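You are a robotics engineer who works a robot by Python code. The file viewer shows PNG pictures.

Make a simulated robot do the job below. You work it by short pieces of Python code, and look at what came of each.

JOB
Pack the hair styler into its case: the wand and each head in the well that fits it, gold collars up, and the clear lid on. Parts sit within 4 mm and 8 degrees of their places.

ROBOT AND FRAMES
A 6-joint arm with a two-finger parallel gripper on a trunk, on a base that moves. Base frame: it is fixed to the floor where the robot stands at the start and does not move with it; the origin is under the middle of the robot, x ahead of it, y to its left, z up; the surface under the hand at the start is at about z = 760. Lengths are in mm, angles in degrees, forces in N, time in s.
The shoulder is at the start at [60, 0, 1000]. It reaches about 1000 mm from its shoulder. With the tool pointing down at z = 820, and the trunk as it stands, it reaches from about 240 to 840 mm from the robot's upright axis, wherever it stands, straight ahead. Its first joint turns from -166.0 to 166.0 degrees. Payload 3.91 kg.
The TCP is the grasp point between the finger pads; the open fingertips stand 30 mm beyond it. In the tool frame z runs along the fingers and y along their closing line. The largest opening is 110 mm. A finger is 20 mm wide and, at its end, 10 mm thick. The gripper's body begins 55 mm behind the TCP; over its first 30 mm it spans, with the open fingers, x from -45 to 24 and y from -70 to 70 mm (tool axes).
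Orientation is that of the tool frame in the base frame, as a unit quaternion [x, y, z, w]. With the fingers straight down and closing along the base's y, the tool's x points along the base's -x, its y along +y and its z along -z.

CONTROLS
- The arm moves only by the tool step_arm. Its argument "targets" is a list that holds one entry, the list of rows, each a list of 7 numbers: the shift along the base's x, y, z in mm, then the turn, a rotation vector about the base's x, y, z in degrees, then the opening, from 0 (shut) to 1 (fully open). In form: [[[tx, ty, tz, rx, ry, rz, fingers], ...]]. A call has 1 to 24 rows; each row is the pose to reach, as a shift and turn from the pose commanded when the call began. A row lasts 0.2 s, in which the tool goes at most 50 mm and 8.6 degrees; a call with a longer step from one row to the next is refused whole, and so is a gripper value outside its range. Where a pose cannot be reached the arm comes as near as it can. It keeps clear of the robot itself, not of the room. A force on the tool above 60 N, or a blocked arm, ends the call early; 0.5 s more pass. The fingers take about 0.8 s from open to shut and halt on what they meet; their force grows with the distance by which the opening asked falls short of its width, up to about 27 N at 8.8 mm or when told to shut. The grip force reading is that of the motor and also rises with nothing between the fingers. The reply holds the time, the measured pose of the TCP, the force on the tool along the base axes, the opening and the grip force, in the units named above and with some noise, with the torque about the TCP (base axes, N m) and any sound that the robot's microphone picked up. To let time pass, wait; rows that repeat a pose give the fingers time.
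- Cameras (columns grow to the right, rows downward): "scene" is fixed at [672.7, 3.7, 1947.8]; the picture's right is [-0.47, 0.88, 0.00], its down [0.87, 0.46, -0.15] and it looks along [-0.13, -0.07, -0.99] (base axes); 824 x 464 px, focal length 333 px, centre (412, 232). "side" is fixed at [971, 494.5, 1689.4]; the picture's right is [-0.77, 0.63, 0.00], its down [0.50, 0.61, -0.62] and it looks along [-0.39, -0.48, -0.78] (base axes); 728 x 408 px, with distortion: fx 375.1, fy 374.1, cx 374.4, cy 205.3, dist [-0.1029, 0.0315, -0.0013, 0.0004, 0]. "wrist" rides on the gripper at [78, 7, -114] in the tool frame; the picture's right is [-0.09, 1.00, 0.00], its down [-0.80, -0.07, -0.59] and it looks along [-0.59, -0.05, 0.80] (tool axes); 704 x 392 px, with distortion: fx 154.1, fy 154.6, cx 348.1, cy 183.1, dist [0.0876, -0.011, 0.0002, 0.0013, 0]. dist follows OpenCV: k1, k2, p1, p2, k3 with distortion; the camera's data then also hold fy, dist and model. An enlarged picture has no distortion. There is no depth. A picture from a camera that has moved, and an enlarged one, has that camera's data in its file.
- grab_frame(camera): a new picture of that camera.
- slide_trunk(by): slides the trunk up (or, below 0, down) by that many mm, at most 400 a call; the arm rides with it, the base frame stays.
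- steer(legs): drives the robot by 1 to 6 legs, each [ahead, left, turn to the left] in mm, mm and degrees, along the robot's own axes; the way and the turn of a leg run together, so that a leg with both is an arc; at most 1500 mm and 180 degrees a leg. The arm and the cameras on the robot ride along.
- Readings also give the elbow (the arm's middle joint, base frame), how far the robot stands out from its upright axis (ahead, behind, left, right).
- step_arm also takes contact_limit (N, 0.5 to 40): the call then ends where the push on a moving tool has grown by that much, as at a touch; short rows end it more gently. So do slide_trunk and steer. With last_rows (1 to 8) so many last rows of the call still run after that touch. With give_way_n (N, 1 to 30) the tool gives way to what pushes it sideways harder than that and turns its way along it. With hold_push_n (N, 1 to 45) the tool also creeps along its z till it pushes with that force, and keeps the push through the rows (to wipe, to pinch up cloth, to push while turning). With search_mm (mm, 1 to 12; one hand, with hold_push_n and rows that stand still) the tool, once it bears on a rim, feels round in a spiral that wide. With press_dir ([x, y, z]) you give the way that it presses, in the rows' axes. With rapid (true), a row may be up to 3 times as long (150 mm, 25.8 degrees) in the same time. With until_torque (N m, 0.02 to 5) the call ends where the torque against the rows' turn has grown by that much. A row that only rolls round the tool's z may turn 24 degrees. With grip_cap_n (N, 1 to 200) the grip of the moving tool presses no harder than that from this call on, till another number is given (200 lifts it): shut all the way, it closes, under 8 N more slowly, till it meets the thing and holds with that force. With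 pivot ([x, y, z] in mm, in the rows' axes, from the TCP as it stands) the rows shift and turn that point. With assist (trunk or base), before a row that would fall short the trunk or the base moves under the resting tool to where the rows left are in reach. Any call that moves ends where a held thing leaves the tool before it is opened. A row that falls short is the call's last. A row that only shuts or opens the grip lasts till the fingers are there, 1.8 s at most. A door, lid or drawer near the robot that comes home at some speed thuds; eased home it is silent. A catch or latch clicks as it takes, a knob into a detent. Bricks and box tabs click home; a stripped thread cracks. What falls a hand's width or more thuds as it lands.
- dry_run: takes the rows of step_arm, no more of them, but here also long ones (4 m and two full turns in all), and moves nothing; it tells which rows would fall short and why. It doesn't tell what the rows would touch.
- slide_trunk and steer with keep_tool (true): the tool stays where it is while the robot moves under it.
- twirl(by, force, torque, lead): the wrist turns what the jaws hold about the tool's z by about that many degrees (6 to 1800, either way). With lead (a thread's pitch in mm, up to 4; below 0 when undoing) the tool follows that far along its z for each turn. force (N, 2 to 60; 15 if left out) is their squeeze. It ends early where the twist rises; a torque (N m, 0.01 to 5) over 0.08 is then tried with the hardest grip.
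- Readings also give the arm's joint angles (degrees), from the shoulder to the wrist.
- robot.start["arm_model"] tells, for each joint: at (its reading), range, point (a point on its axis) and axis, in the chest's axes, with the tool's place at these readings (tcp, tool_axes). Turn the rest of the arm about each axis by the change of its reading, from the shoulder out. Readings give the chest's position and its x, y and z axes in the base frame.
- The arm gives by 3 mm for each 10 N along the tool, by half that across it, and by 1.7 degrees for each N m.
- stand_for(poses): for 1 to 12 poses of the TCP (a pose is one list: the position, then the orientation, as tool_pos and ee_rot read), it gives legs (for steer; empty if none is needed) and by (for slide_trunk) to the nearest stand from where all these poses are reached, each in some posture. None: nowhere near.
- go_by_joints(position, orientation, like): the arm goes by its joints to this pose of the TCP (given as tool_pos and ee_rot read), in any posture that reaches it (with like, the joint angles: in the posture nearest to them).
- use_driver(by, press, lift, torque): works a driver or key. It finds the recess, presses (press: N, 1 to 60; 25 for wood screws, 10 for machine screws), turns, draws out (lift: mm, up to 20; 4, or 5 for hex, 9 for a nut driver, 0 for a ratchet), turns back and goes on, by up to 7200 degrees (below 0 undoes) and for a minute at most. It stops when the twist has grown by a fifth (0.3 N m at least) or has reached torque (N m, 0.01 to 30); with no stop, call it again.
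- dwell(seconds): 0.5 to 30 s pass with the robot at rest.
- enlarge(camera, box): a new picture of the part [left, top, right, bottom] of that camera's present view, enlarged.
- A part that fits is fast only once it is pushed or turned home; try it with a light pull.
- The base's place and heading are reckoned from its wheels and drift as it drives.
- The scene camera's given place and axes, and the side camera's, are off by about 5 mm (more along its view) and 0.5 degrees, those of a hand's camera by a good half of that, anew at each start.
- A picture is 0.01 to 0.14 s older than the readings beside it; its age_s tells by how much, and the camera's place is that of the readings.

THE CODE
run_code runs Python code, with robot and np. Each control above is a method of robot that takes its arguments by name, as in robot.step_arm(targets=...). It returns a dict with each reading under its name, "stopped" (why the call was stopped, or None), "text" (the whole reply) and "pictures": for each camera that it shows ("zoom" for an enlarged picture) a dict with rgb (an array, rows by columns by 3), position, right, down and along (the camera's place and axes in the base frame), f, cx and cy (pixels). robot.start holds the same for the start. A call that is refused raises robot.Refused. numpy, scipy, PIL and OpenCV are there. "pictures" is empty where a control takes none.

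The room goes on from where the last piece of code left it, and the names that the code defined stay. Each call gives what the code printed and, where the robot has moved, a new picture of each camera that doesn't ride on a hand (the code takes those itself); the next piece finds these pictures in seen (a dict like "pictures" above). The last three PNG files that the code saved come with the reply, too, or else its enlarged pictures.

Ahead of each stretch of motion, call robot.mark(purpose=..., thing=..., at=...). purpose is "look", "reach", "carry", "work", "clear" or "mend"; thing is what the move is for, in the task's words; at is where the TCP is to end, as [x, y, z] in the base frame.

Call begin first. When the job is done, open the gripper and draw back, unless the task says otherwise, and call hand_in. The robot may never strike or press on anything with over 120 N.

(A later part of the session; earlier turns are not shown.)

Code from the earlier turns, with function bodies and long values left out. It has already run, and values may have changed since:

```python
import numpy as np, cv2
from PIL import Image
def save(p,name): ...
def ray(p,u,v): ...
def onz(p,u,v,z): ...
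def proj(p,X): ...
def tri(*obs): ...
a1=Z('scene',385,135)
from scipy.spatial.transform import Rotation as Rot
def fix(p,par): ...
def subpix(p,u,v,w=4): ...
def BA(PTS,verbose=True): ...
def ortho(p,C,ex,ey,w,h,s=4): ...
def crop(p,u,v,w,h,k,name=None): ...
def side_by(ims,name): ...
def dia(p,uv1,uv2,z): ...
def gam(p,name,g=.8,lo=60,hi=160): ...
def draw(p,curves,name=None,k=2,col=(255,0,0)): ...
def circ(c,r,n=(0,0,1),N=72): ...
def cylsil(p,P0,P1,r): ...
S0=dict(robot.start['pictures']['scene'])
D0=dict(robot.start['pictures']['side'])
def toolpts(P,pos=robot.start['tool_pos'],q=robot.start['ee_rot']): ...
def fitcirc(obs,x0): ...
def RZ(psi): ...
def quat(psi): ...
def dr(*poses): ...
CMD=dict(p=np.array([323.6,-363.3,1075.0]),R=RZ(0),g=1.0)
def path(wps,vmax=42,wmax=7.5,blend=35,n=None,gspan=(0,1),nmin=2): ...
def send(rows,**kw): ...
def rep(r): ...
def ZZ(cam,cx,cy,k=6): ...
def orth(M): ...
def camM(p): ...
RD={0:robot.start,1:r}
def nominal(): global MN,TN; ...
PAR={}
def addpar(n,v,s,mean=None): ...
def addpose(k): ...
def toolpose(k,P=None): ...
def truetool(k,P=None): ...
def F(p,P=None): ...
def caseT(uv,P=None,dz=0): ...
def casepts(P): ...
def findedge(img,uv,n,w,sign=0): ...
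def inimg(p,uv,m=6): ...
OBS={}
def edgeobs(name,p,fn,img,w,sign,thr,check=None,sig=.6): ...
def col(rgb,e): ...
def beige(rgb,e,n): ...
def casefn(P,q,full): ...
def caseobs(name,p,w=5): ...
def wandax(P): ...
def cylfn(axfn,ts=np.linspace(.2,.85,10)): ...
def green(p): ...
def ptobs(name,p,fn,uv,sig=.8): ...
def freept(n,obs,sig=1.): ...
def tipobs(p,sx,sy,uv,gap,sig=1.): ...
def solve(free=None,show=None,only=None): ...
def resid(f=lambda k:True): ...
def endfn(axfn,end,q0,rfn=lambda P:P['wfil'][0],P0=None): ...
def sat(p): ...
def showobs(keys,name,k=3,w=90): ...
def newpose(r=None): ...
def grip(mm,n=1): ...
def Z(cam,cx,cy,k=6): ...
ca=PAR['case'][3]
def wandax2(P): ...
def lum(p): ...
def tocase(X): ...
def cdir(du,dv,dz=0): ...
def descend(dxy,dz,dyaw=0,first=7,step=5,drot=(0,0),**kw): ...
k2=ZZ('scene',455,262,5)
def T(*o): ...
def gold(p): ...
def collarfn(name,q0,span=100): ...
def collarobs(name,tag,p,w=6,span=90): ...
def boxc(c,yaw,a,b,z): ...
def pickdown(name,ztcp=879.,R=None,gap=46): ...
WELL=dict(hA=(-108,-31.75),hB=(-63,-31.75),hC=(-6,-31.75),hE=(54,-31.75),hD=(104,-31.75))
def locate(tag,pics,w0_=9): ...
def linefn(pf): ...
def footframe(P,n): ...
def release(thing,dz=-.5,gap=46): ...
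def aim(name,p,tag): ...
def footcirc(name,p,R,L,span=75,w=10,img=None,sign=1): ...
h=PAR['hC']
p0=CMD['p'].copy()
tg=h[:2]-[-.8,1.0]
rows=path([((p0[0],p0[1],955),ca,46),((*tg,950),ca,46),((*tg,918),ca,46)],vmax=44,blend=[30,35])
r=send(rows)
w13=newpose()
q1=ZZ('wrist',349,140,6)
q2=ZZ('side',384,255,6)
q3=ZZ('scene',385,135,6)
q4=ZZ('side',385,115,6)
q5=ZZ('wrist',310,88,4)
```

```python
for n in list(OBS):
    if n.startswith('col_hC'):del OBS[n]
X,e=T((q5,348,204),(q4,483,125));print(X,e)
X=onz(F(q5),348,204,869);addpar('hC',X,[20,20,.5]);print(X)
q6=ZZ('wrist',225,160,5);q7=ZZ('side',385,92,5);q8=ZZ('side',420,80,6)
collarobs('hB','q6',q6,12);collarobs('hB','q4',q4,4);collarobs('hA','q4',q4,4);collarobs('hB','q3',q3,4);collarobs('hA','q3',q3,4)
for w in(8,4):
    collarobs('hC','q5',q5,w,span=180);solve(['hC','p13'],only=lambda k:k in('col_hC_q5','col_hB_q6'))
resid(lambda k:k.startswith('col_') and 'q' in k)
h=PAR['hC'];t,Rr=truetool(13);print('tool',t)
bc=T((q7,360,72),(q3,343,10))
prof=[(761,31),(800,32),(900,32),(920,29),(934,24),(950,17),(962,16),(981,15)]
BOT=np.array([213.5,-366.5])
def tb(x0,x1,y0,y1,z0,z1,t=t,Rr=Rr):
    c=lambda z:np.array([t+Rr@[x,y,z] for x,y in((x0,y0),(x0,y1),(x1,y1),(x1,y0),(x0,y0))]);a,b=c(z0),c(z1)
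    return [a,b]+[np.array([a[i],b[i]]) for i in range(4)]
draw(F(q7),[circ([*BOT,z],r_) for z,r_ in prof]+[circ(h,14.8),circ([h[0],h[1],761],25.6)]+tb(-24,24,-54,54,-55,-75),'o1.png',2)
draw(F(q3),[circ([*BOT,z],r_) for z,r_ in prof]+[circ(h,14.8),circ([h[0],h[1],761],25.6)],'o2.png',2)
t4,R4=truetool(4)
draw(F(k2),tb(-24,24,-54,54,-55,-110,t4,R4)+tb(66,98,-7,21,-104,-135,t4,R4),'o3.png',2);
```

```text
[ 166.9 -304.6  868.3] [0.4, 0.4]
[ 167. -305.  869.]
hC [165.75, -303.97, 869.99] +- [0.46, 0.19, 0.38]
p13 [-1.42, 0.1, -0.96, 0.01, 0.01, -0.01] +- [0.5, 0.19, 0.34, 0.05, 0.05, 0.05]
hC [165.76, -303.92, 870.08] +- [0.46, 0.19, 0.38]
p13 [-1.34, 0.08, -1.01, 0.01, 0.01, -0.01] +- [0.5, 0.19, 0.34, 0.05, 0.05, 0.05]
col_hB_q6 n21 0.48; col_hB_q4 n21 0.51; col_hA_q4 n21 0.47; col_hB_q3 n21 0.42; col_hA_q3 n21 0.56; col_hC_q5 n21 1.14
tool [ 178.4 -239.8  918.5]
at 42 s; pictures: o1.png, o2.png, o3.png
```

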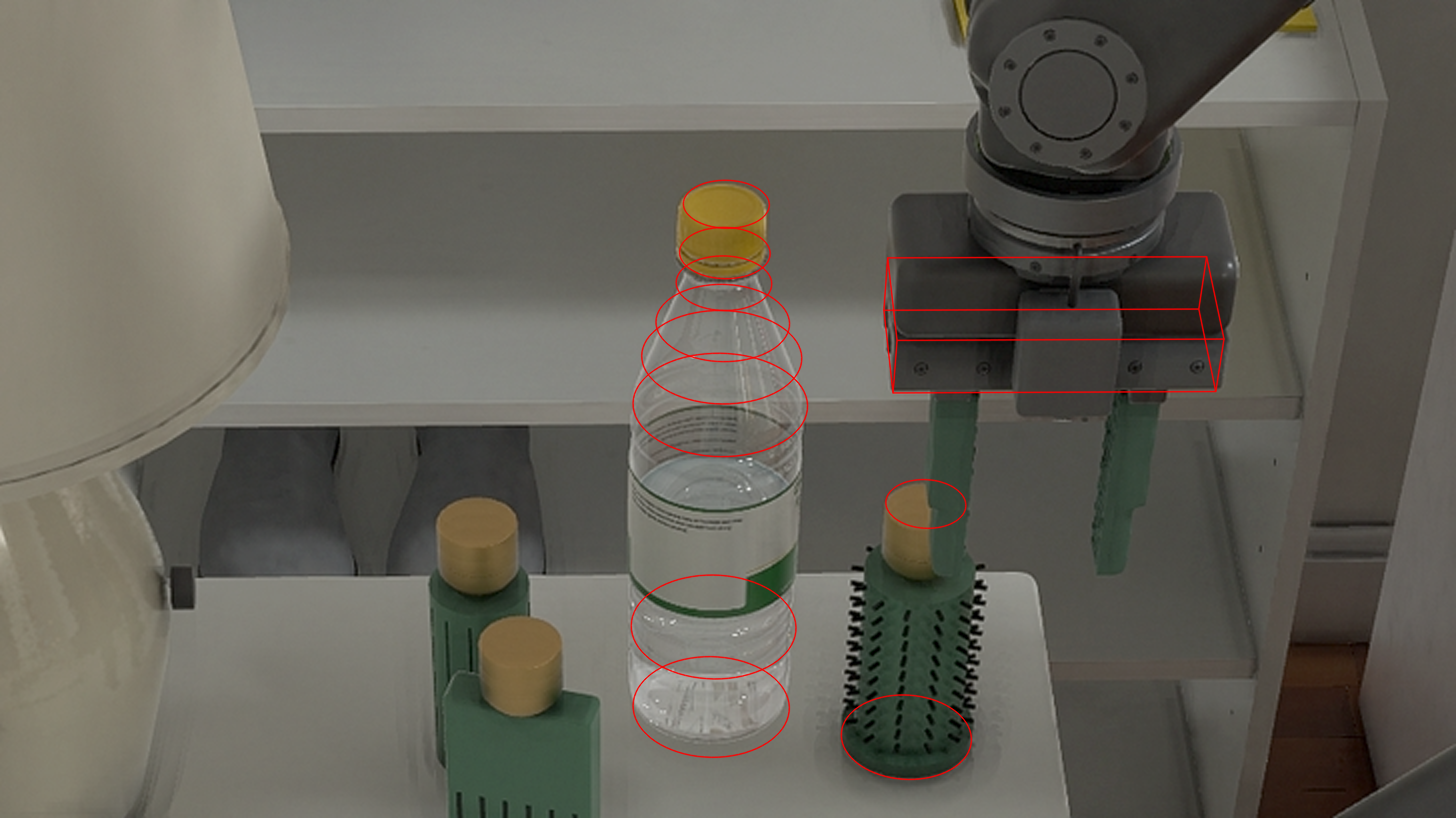

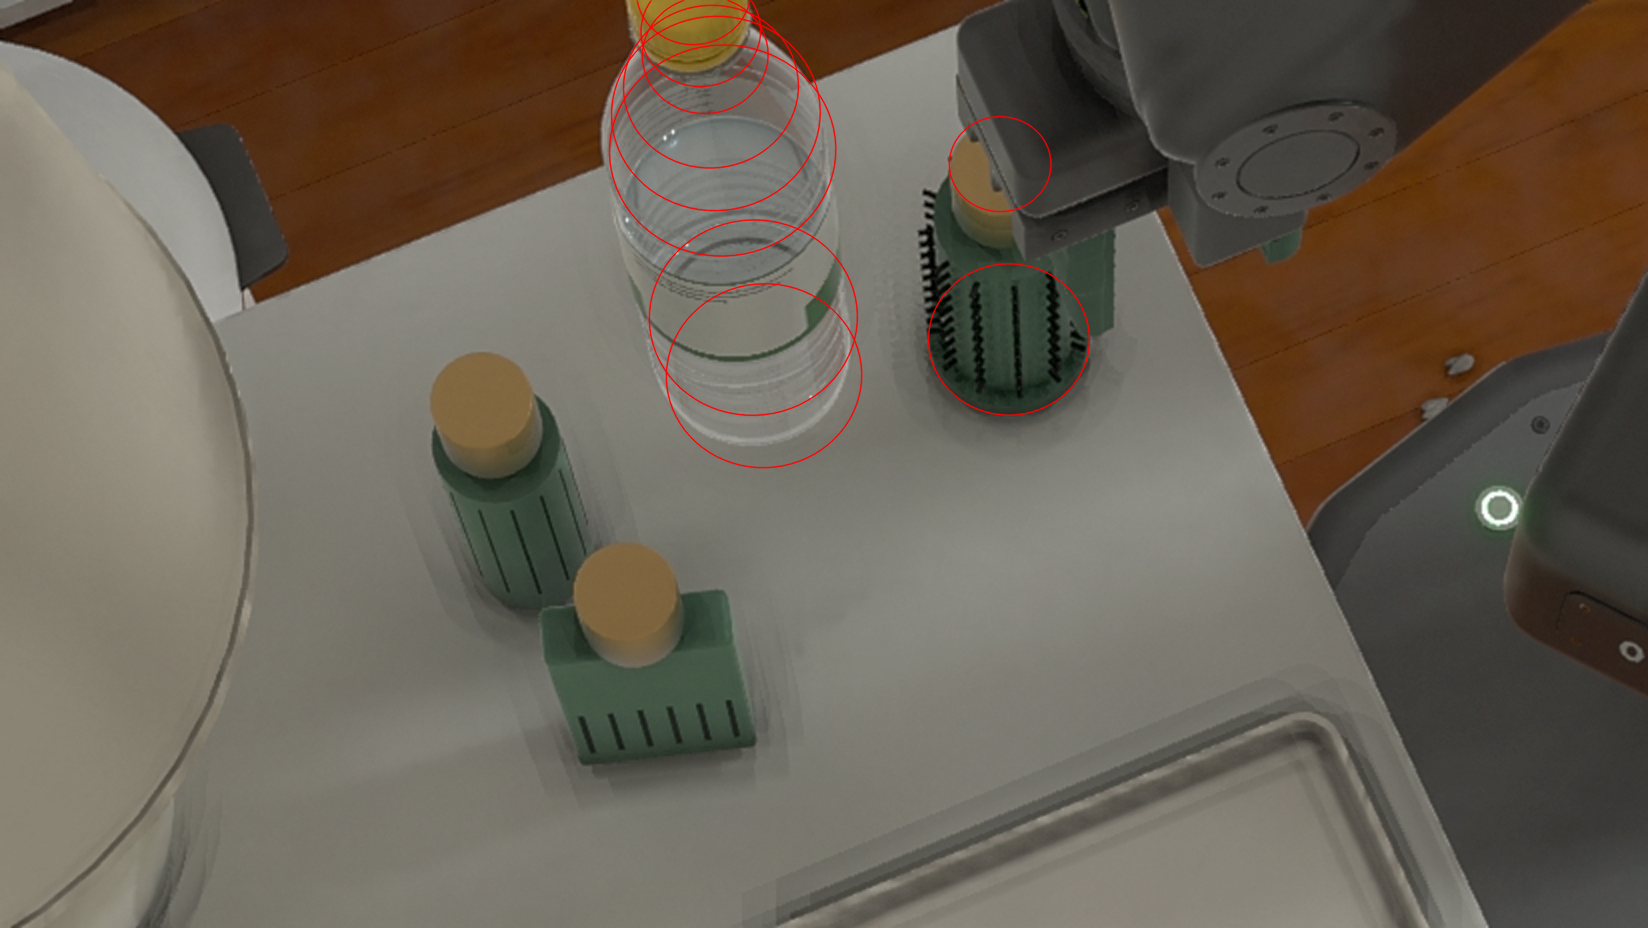

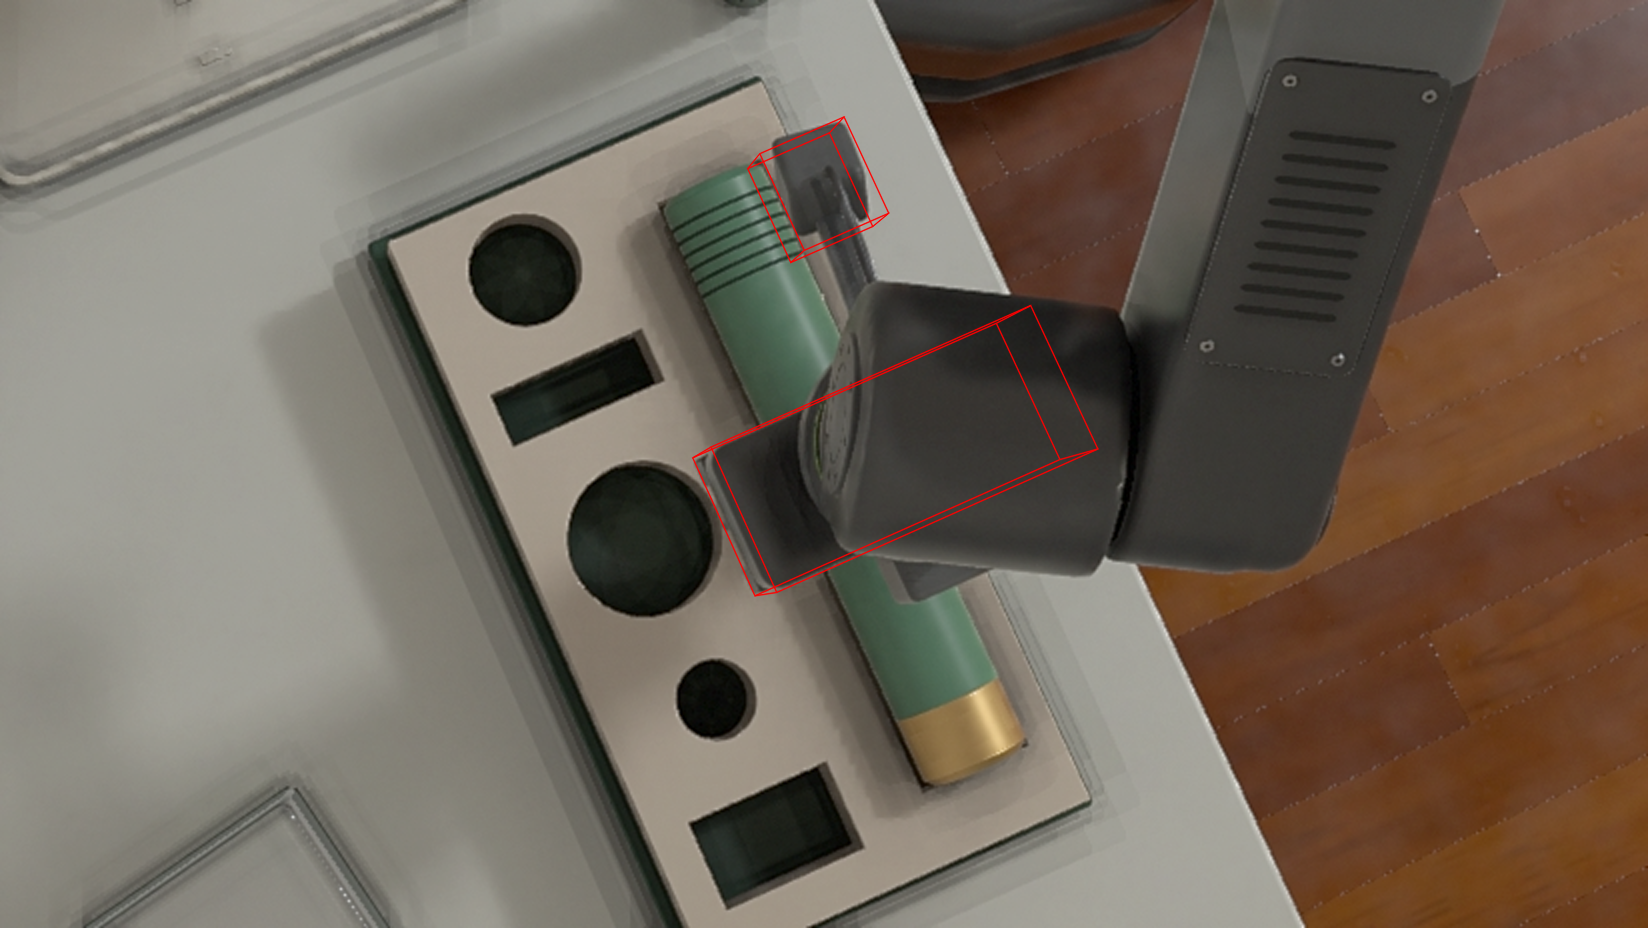

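```python
PAR['hC']=np.array([166.3,-304.3,869.]);h=PAR['hC'];BOT=np.array([213.5,-370.]);LAMP=np.array([458.,-507.])
robot.mark(purpose='reach',thing='round brush head',at=[float(h[0]),float(h[1]),880.])
tg=h[:2]-[.2,.9]
rows=path([((*tg,916),92,44)],vmax=36,wmax=8)
r=send(rows);rep(r)
w14=newpose();save(w14,'w14.png')
r1=ZZ('wrist',349,140,6);r2=ZZ('side',395,100,5);save(r2,'r2.png')
aim('hC',r1,'r1')
draw(F(r1),[circ(h,14.8),circ(h-[0,0,23],14.8),circ([h[0],h[1],761],25.6)],'o1.png',2);
```

```text
t 44.1 pos [165.3, -304.6, 915.2] cmd [ 166.1 -305.2  916. ] rot err [0.24, 0.09, 0.27] F [-0.1, -0.1, 0.4] T [-0.01, -0.02, 0.0] gap 44.3 grip 0.0 stopped None
pose 14 [ 165.4 -303.3  917. ] minus cmd [-0.7  1.9  1. ] rot [0.29, -0.1, 0.24]
p14 [-0.23, -1.82, -0.61, -0.0, 0.0, -0.0] +- [0.07, 0.26, 0.41, 0.05, 0.05, 0.05]
col_hC_r1 n21 0.54
tool [ 165.1 -305.1  916.4] minus cmd [-1.   0.1  0.4] head [ 166.3 -304.3  869. ]
at 44 s; pictures: scene, side, w14.png, r2.png, o1.png
```

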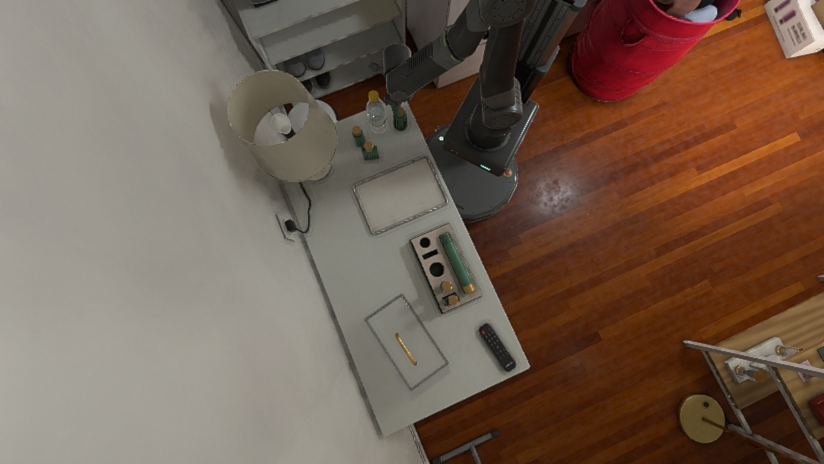

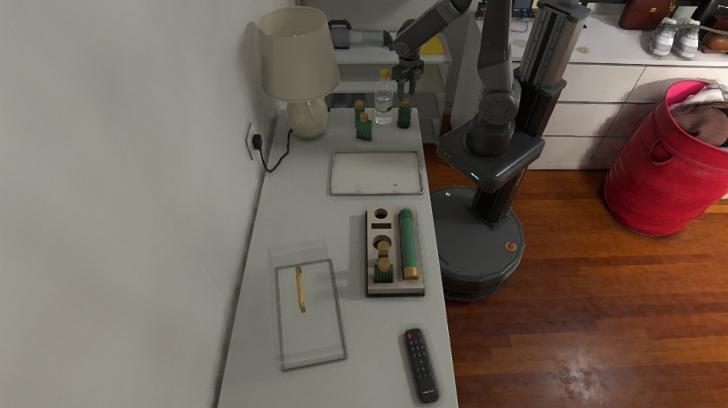

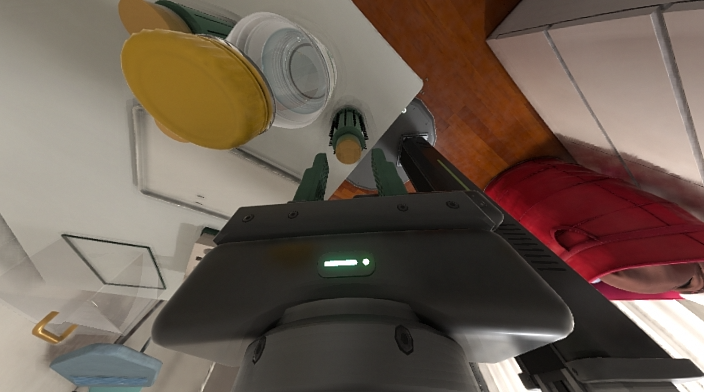

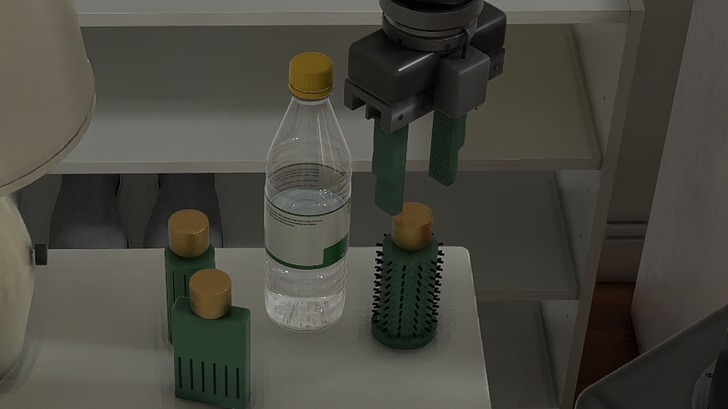

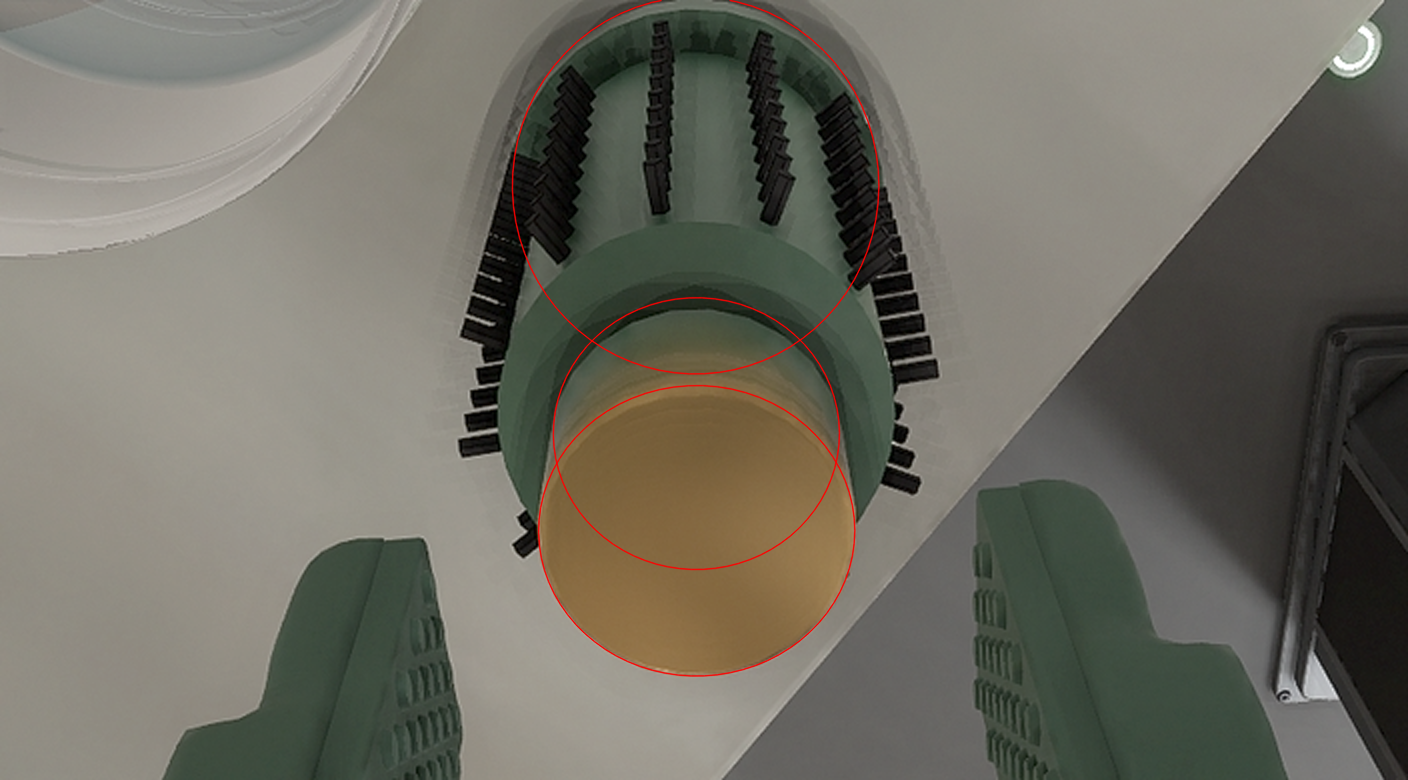

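```python
t,Rr=truetool(14)
s=fitcirc([(w14,[(121,55),(150,30),(190,140),(135,100),(205,35)]),(r2,[(311,52),(289,62),(333,64)])],[213,-370,981,15]);print(s,Rr.T@(s[0][:3]-t))
r=pickdown('hC',ztcp=880.,gap=43)
w15=newpose();r3=ZZ('wrist',349,140,5);save(r3,'r3.png');r4=ZZ('side',395,100,5);save(r4,'r4.png')
```

```text
(array([ 209.4, -373.8,  973.8,   16.3]), np.float64(1.673461327366585)) [ 70.2 -41.7 -57.7]
delta [  1.2   0.8 -36.4]
t 46.1 pos [167.2, -303.5, 878.9] cmd [ 167.3 -304.4  879.6] rot err [0.0, -0.16, 0.27] F [0.7, 0.7, 1.8] T [-0.03, -0.02, 0.03] gap 28.9 grip 26.9 stopped None
pose 15 [ 166.9 -302.8  879.7] minus cmd [-0.3  1.6  0. ] rot [0.19, -0.31, 0.13]
at 46 s; pictures: scene, side, r3.png, r4.png
```

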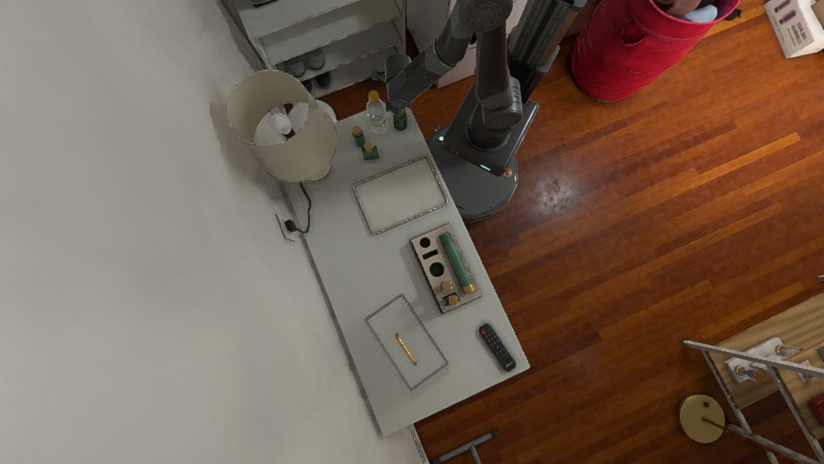

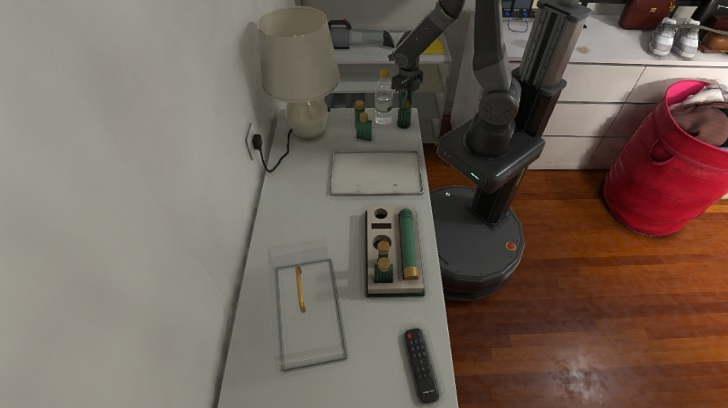

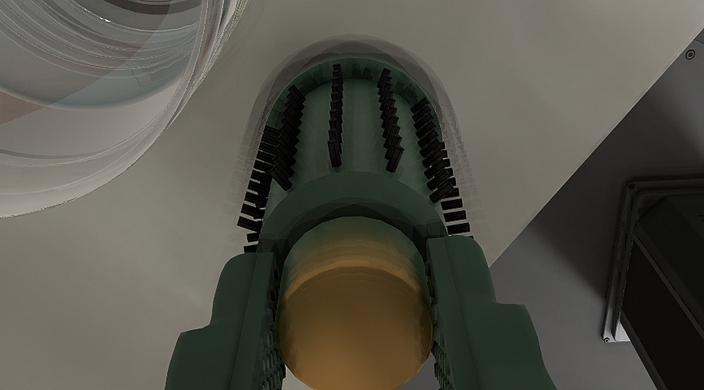

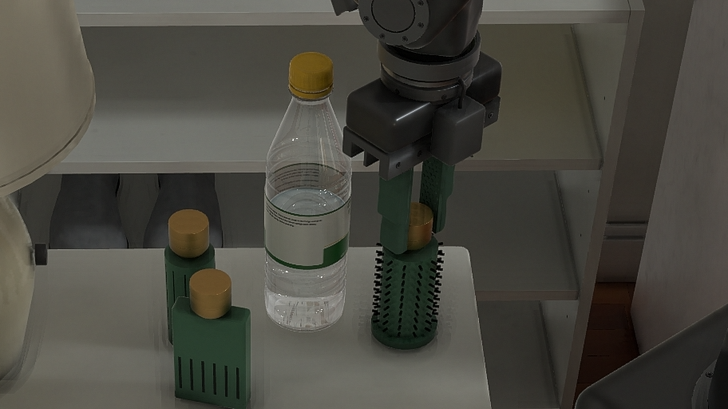

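```python
wp=caseT(WELL['hC'])[0]
robot.mark(purpose='carry',thing='round brush head',at=[float(wp[0]),float(wp[1]),891.5])
p0=CMD['p'].copy();tg=wp[:2]-[-.8,1.2]
rows=path([((p0[0],p0[1],970),92),((*tg,968),ca),((*tg,928),ca)],vmax=42,wmax=8,blend=[45,35])
r=send(rows);rep(r)
w16=newpose()
t1=ZZ('wrist',349,135,6);t2=ZZ('wrist',350,100,2);save(t2,'t2.png')
locate('t',[t2])
fc=footcirc('fC',t1,25.6,119.3,span=60)
```

```text
t 51.0 pos [591.9, 71.4, 926.8] cmd [591.1  69.7 928. ] rot err [0.05, -0.1, -0.14] F [0.9, 0.0, -0.1] T [0.01, -0.02, -0.03] gap 28.9 grip 27.4 stopped None
pose 16 [590.6  70.4 926.4] minus cmd [-0.5  0.6 -1.6] rot [0.04, -0.25, -0.18]
p16 [-0.89, 1.31, -0.02, 0.02, 0.01, -0.01] +- [0.15, 0.14, 0.41, 0.05, 0.05, 0.05]
case_t0 n39 0.27
tool in case [ -5.8 -30.8 126.4] minus cmd [-1.4  1.9 -1.6]
fC n25 1.04
foot in case [ -5.2 -31.    7.1]
at 51 s; pictures: scene, side, t2.png, foot.png
```

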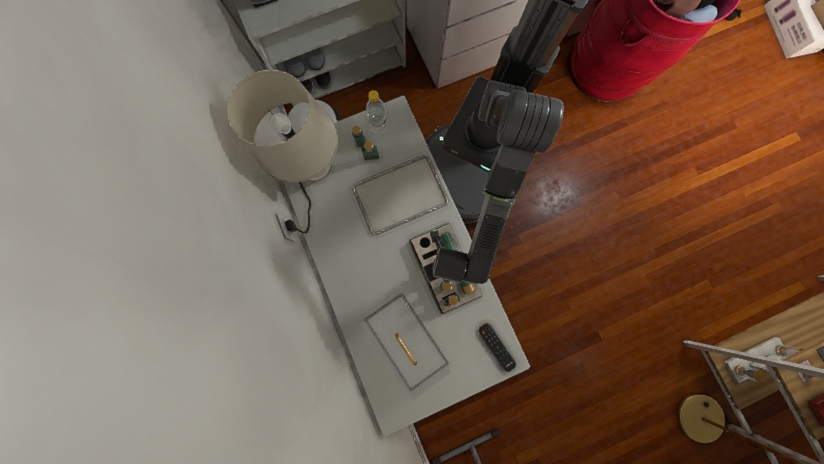

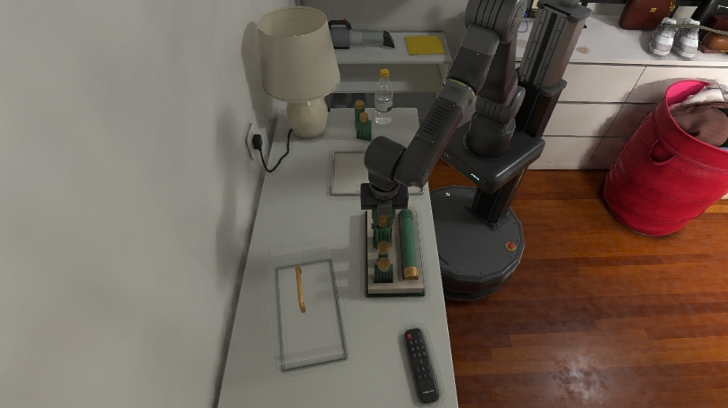

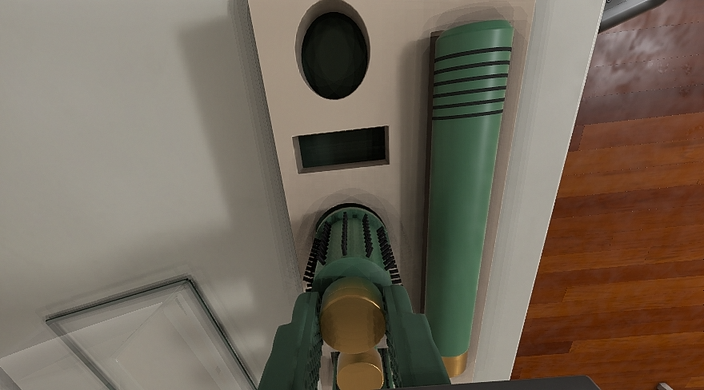

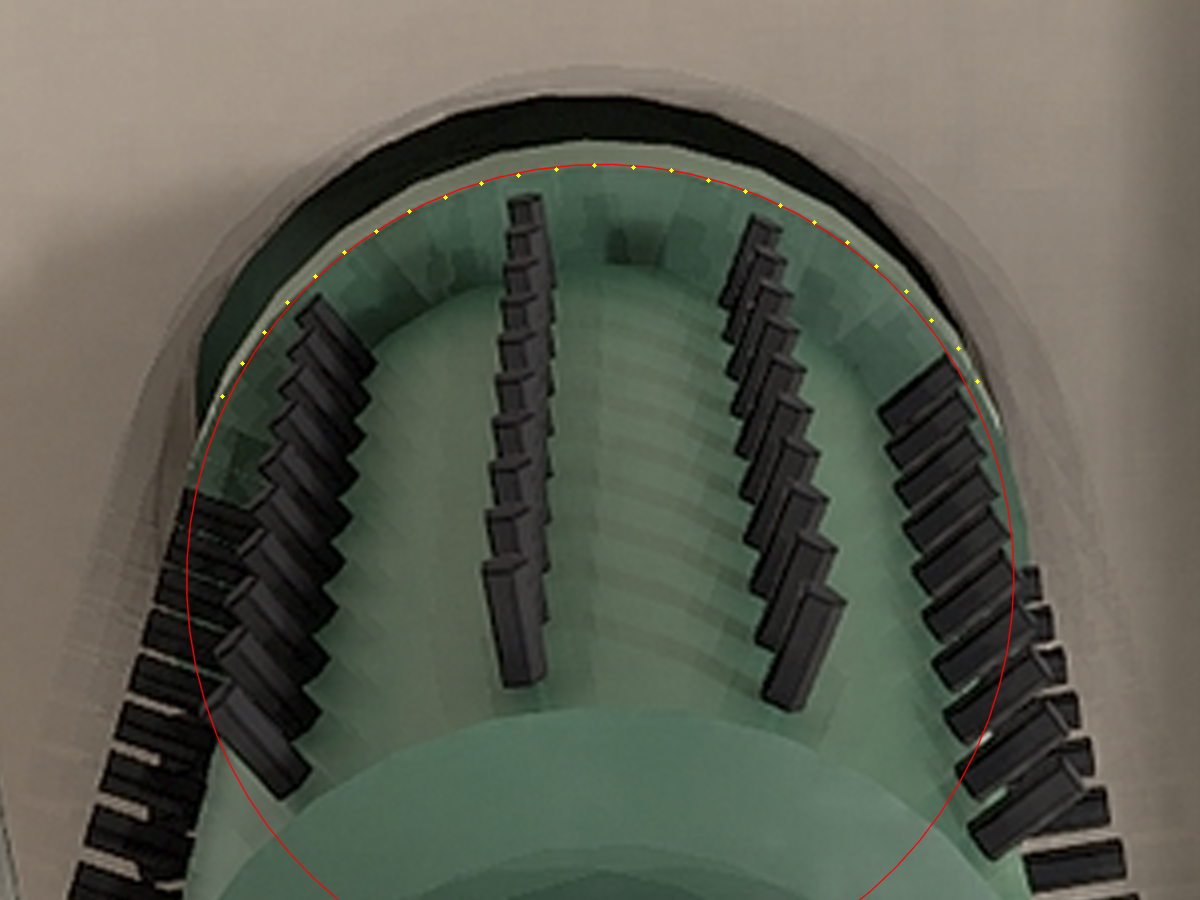

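```python
fc=footcirc('fC',t1,25.6,119.3,span=50,img=lum(t1),sign=1,w=9)
dd=np.array(WELL['hC'])-fc[:2];print(dd);assert np.abs(dd).max()<2
r=descend(cdir(*dd),-35.3,0,first=4.4,contact_limit=4);rep(r)
w17=newpose();t3_=ZZ('wrist',350,100,2);locate('u',[t3_]);t4_=ZZ('wrist',349,140,5);save(t4_,'t4.png')
```

```text
fC n25 0.30
foot in case [ -6.5 -30.9   7.1]
[ 0.5 -0.9]
t 53.0 pos [591.7, 70.8, 892.2] cmd [592.1  69.6 892.7] rot err [0.05, -0.1, -0.14] F [0.0, -0.1, -0.6] T [-0.01, -0.01, 0.0] gap 28.9 grip 26.5 stopped None
pose 17 [592.2  71.1 892.3] minus cmd [ 0.1  1.5 -0.4] rot [-0.06, -0.25, -0.12]
p17 [-0.82, -0.2, 0.52, 0.0, 0.0, -0.01] +- [0.13, 0.12, 0.36, 0.05, 0.05, 0.05]
case_u0 n36 0.35
tool in case [ -5.4 -32.6  92.7] minus cmd [-0.8  1.3  0.1]
at 53 s; pictures: scene, side, foot.png, t4.png
```

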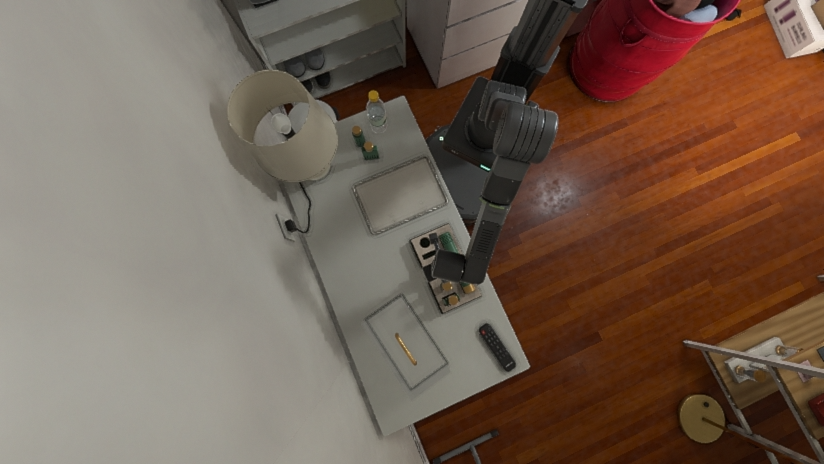

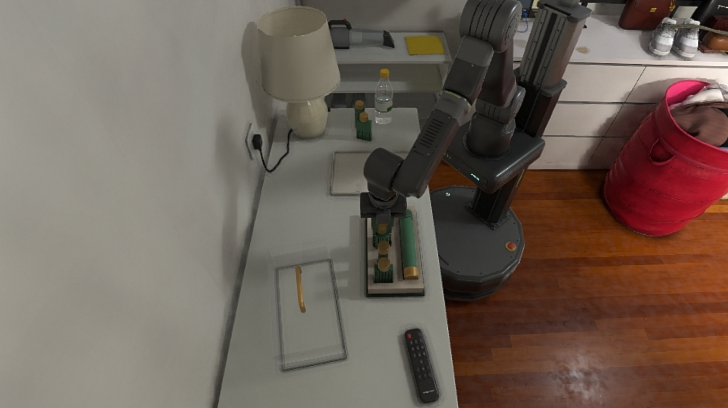

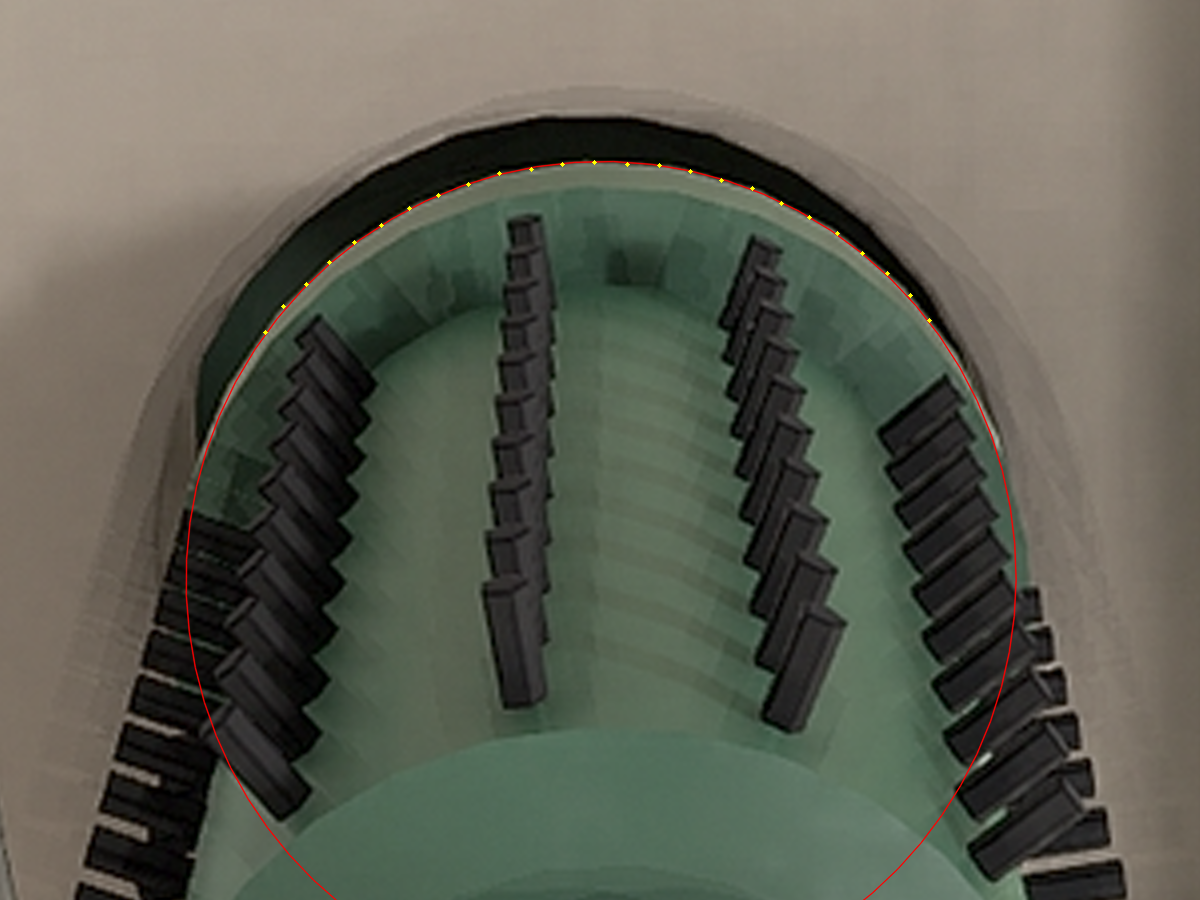

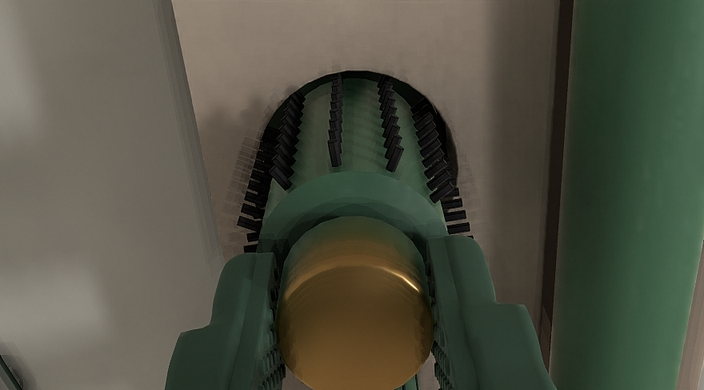

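```python
j1=np.radians(-RD[4]['joint angles'][0]);fw=np.array([np.cos(j1),np.sin(j1),0]);lf=np.array([-fw[1],fw[0],0])
for u,v in((400,215),(420,272),(440,142),(545,287),(655,280),(667,255)):
    d=onz(F(k2),u,v,t4[2]+215)-t4;print(round(d@fw),round(d@lf))
def boxpts(x0,x1,y0,y1,z0,z1):
    g=np.meshgrid(np.linspace(x0,x1,7),np.linspace(y0,y1,11),np.linspace(z0,z1,7));return np.c_[g[0].ravel(),g[1].ravel(),g[2].ravel()]
HAND=np.vstack([boxpts(-24,24,-56,56,-55,-110),boxpts(-45,-24,-18,18,-55,-105),boxpts(66,99,-7,21,-102,-137),boxpts(30,70,0,14,-115,-140),boxpts(-10,10,-38,38,30,-55)]+[circ([0,0,-z],36,N=24) for z in(110,135,160)])
BOT=np.array([211.5,-371.5])
def clear(p,R):
    X=np.array(p)+R.apply(HAND)
    rb=np.interp(X[:,2],[761,895,920,934,950,981],[33,33,27,23,17,17]);db=np.linalg.norm(X[:,:2]-BOT,axis=1)-rb;db=np.hypot(np.maximum(db,0),np.maximum(X[:,2]-981,0))
    rl=np.interp(X[:,2],[982,1180],[131,102]);dl=np.hypot(np.maximum(np.linalg.norm(X[:,:2]-LAMP,axis=1)-rl,0),np.maximum(978-X[:,2],0))
    return db.min(),dl.min()
for n in('hB','hA'):
    print(n)
    for psi in range(-150,121,15):
        c=np.min([clear([*PAR[n][:2],z],RZ(psi)) for z in(879,900,930,970)],0);print(psi,c.round(0),end=' | ')
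    print()
```

```text
7 -45
37 -31
-35 -27
37 37
27 96
12 102
hB
-150 [54. 24.] | -135 [54. 23.] | -120 [50. 20.] | -105 [42. 23.] | -90 [42. 31.] | -75 [46. 33.] | -60 [43. 35.] | -45 [42. 34.] | -30 [48. 33.] | -15 [41. 30.] | 0 [18. 23.] | 15 [ 9. 20.] | 30 [ 7. 24.] | 45 [24. 23.] | 60 [49. 20.] | 75 [42. 23.] | 90 [42.  8.] | 105 [46.  0.] | 120 [43.  0.] | 
hA
-150 [18.  0.] | -135 [10.  0.] | -120 [13.  2.] | -105 [15.  0.] | -90 [11.  0.] | -75 [13.  7.] | -60 [23. 10.] | -45 [18. 11.] | -30 [ 0. 13.] | -15 [ 0. 10.] | 0 [ 0. 11.] | 15 [13.  2.] | 30 [18.  0.] | 45 [10.  0.] | 60 [13.  2.] | 75 [15.  0.] | 90 [11.  0.] | 105 [13.  0.] | 120 [23.  0.] |
at 53 s; pictures: none, as the robot has not moved
```

```python
h=PAR['hB'];psiB=55.
p0=CMD['p'].copy();tg=h[:2]-[-.8,1.1]
wps=[((p0[0],p0[1],955),ca,46),((*tg,945),psiB,44),((*tg,916),psiB,44)]
rows=path(wps,vmax=44,blend=[30,35]);print(np.min([clear(CMD['p']+x[:3],Rot.from_rotvec(np.radians(x[3:6]))*CMD['R']) for x in rows],0))
release('round brush head',dz=-1.)
robot.mark(purpose='reach',thing='flat nozzle head',at=[float(h[0]),float(h[1]),879.])
r=send(path(wps,vmax=44,blend=[30,35]));rep(r)
w18=newpose();save(w18,'w18.png')
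u1=ZZ('wrist',349,140,6);u2=ZZ('side',384,250,5);save(u2,'u2.png')
aim('hB',u1,'u1')
draw(F(u1),[circ(h,14.8),boxc(h,125.3,27.5,8.5,760.5),boxc(h,125.3,27.5,8.5,845)],'o1.png',2);
```

```text
[55.8 19.2]
t 53.6 pos [591.1, 71.3, 890.3] cmd [592.1  69.6 891.7] rot err [-0.1, -0.05, -0.14] F [0.2, 0.0, -0.4] T [-0.01, 0.0, 0.0] gap 45.6 grip 0.0 stopped None
t 58.0 pos [332.4, -335.6, 916.6] cmd [ 332.4 -337.7  916. ] rot err [0.1, 0.05, -0.23] F [-0.7, -0.2, -0.1] T [-0.02, 0.01, 0.01] gap 44.8 grip 0.0 stopped None
pose 18 [ 332.9 -336.2  916. ] minus cmd [ 0.5  1.5 -0. ] rot [0.16, -0.05, -0.25]
p18 [-0.3, 0.36, -0.04, 0.0, 0.0, -0.0] +- [0.17, 0.21, 0.41, 0.05, 0.05, 0.05]
col_hB_u1 n21 0.99
tool [ 332.6 -335.8  916. ] minus cmd [ 0.2  1.9 -0. ] head [ 331.6 -336.6  868.9]
at 58 s; pictures: scene, side, w18.png, u2.png, o1.png
```

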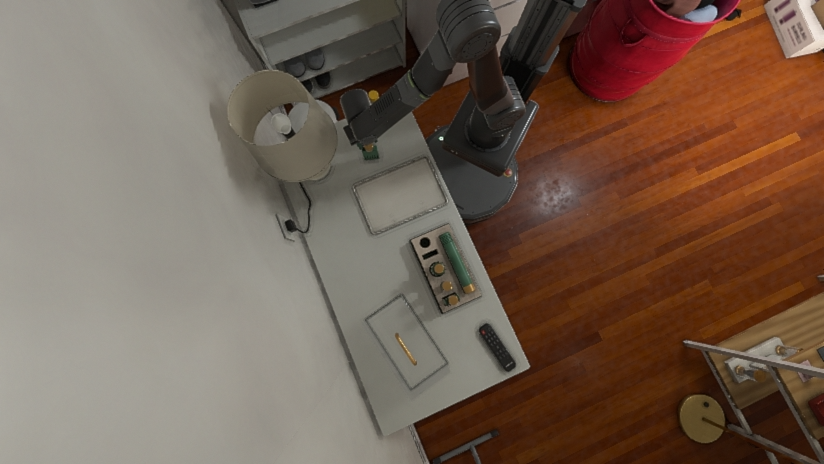

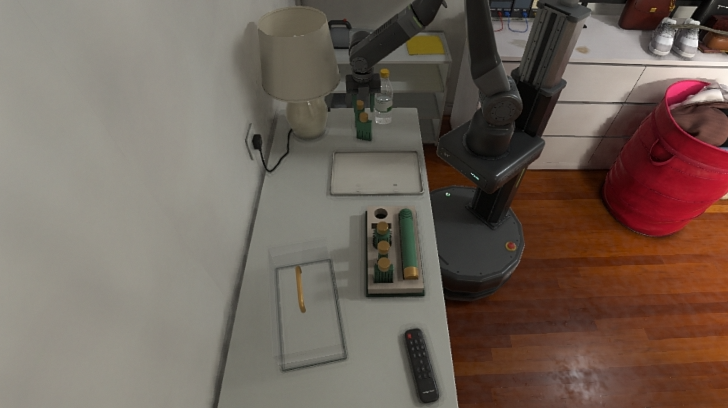

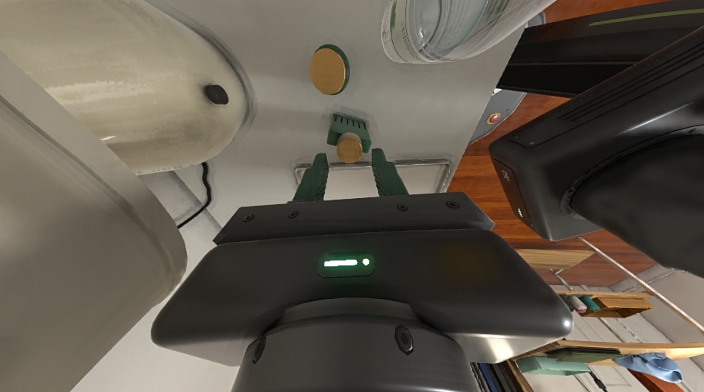

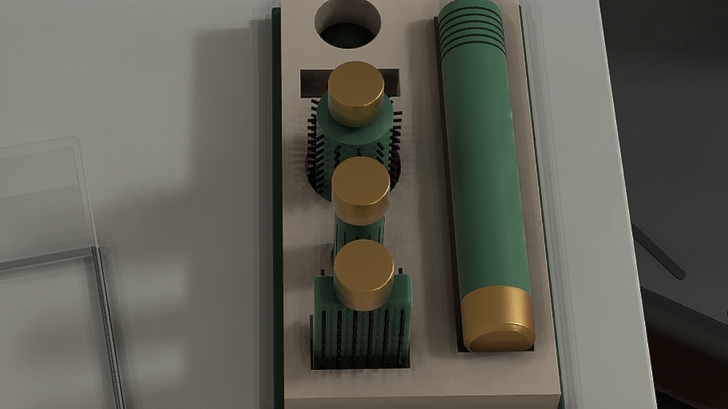

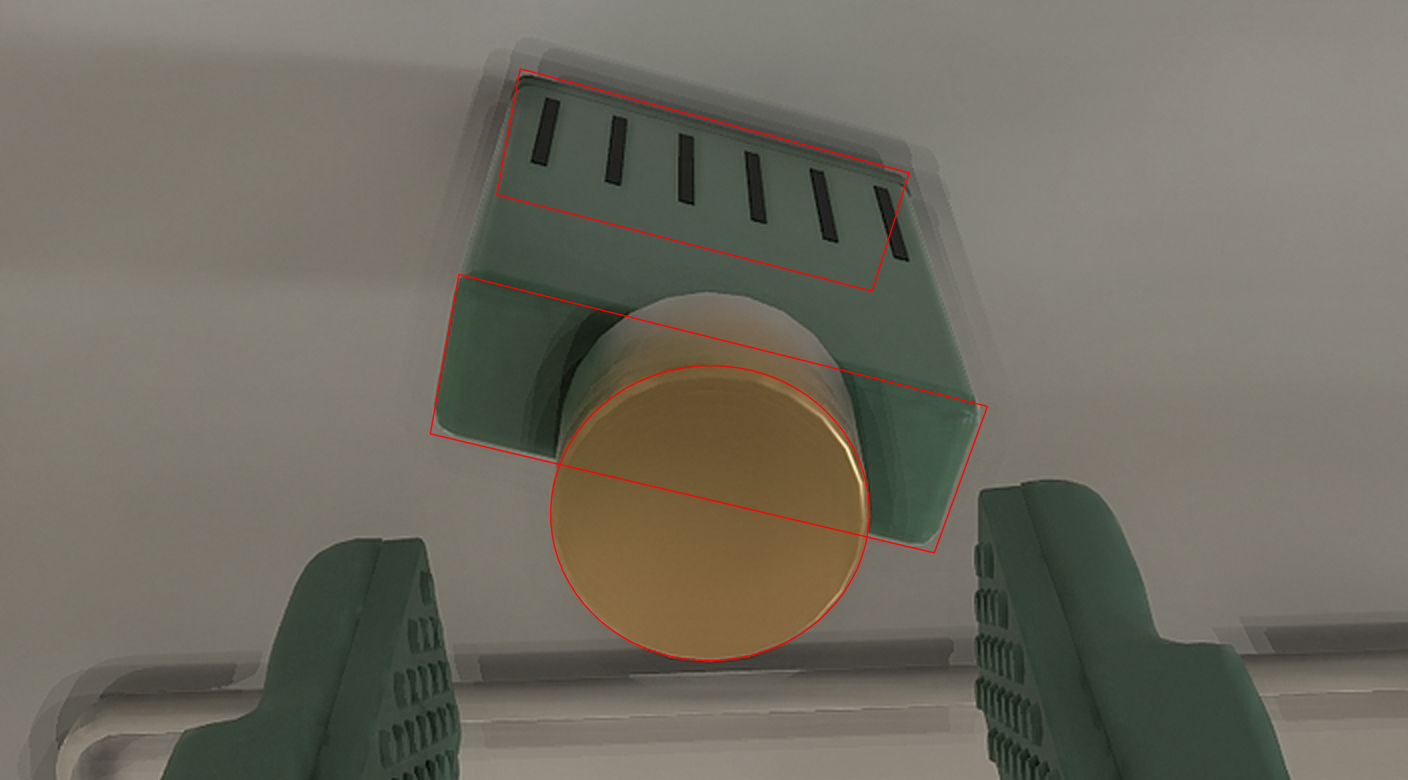

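```python
u3=ZZ('wrist',130,230,2.5);u4=ZZ('wrist',330,70,6)
r=pickdown('hB',gap=43)
w19=newpose();u5=ZZ('wrist',349,140,6);save(u5,'u5.png')
draw(F(u3),[circ([*LAMP,982],130,N=200)[30:110]],'o1.png',2);
```

```text
delta [ -1.   -0.8 -37. ]
t 60.0 pos [331.5, -336.5, 879.8] cmd [ 331.5 -338.4  879. ] rot err [0.1, 0.05, -0.23] F [0.7, 0.5, 2.0] T [0.04, 0.0, -0.01] gap 28.8 grip 27.0 stopped None
pose 19 [ 332.1 -335.9  880. ] minus cmd [0.6 2.5 0.9] rot [0.32, -0.05, -0.21]
at 60 s; pictures: scene, side, u5.png, o1.png
```

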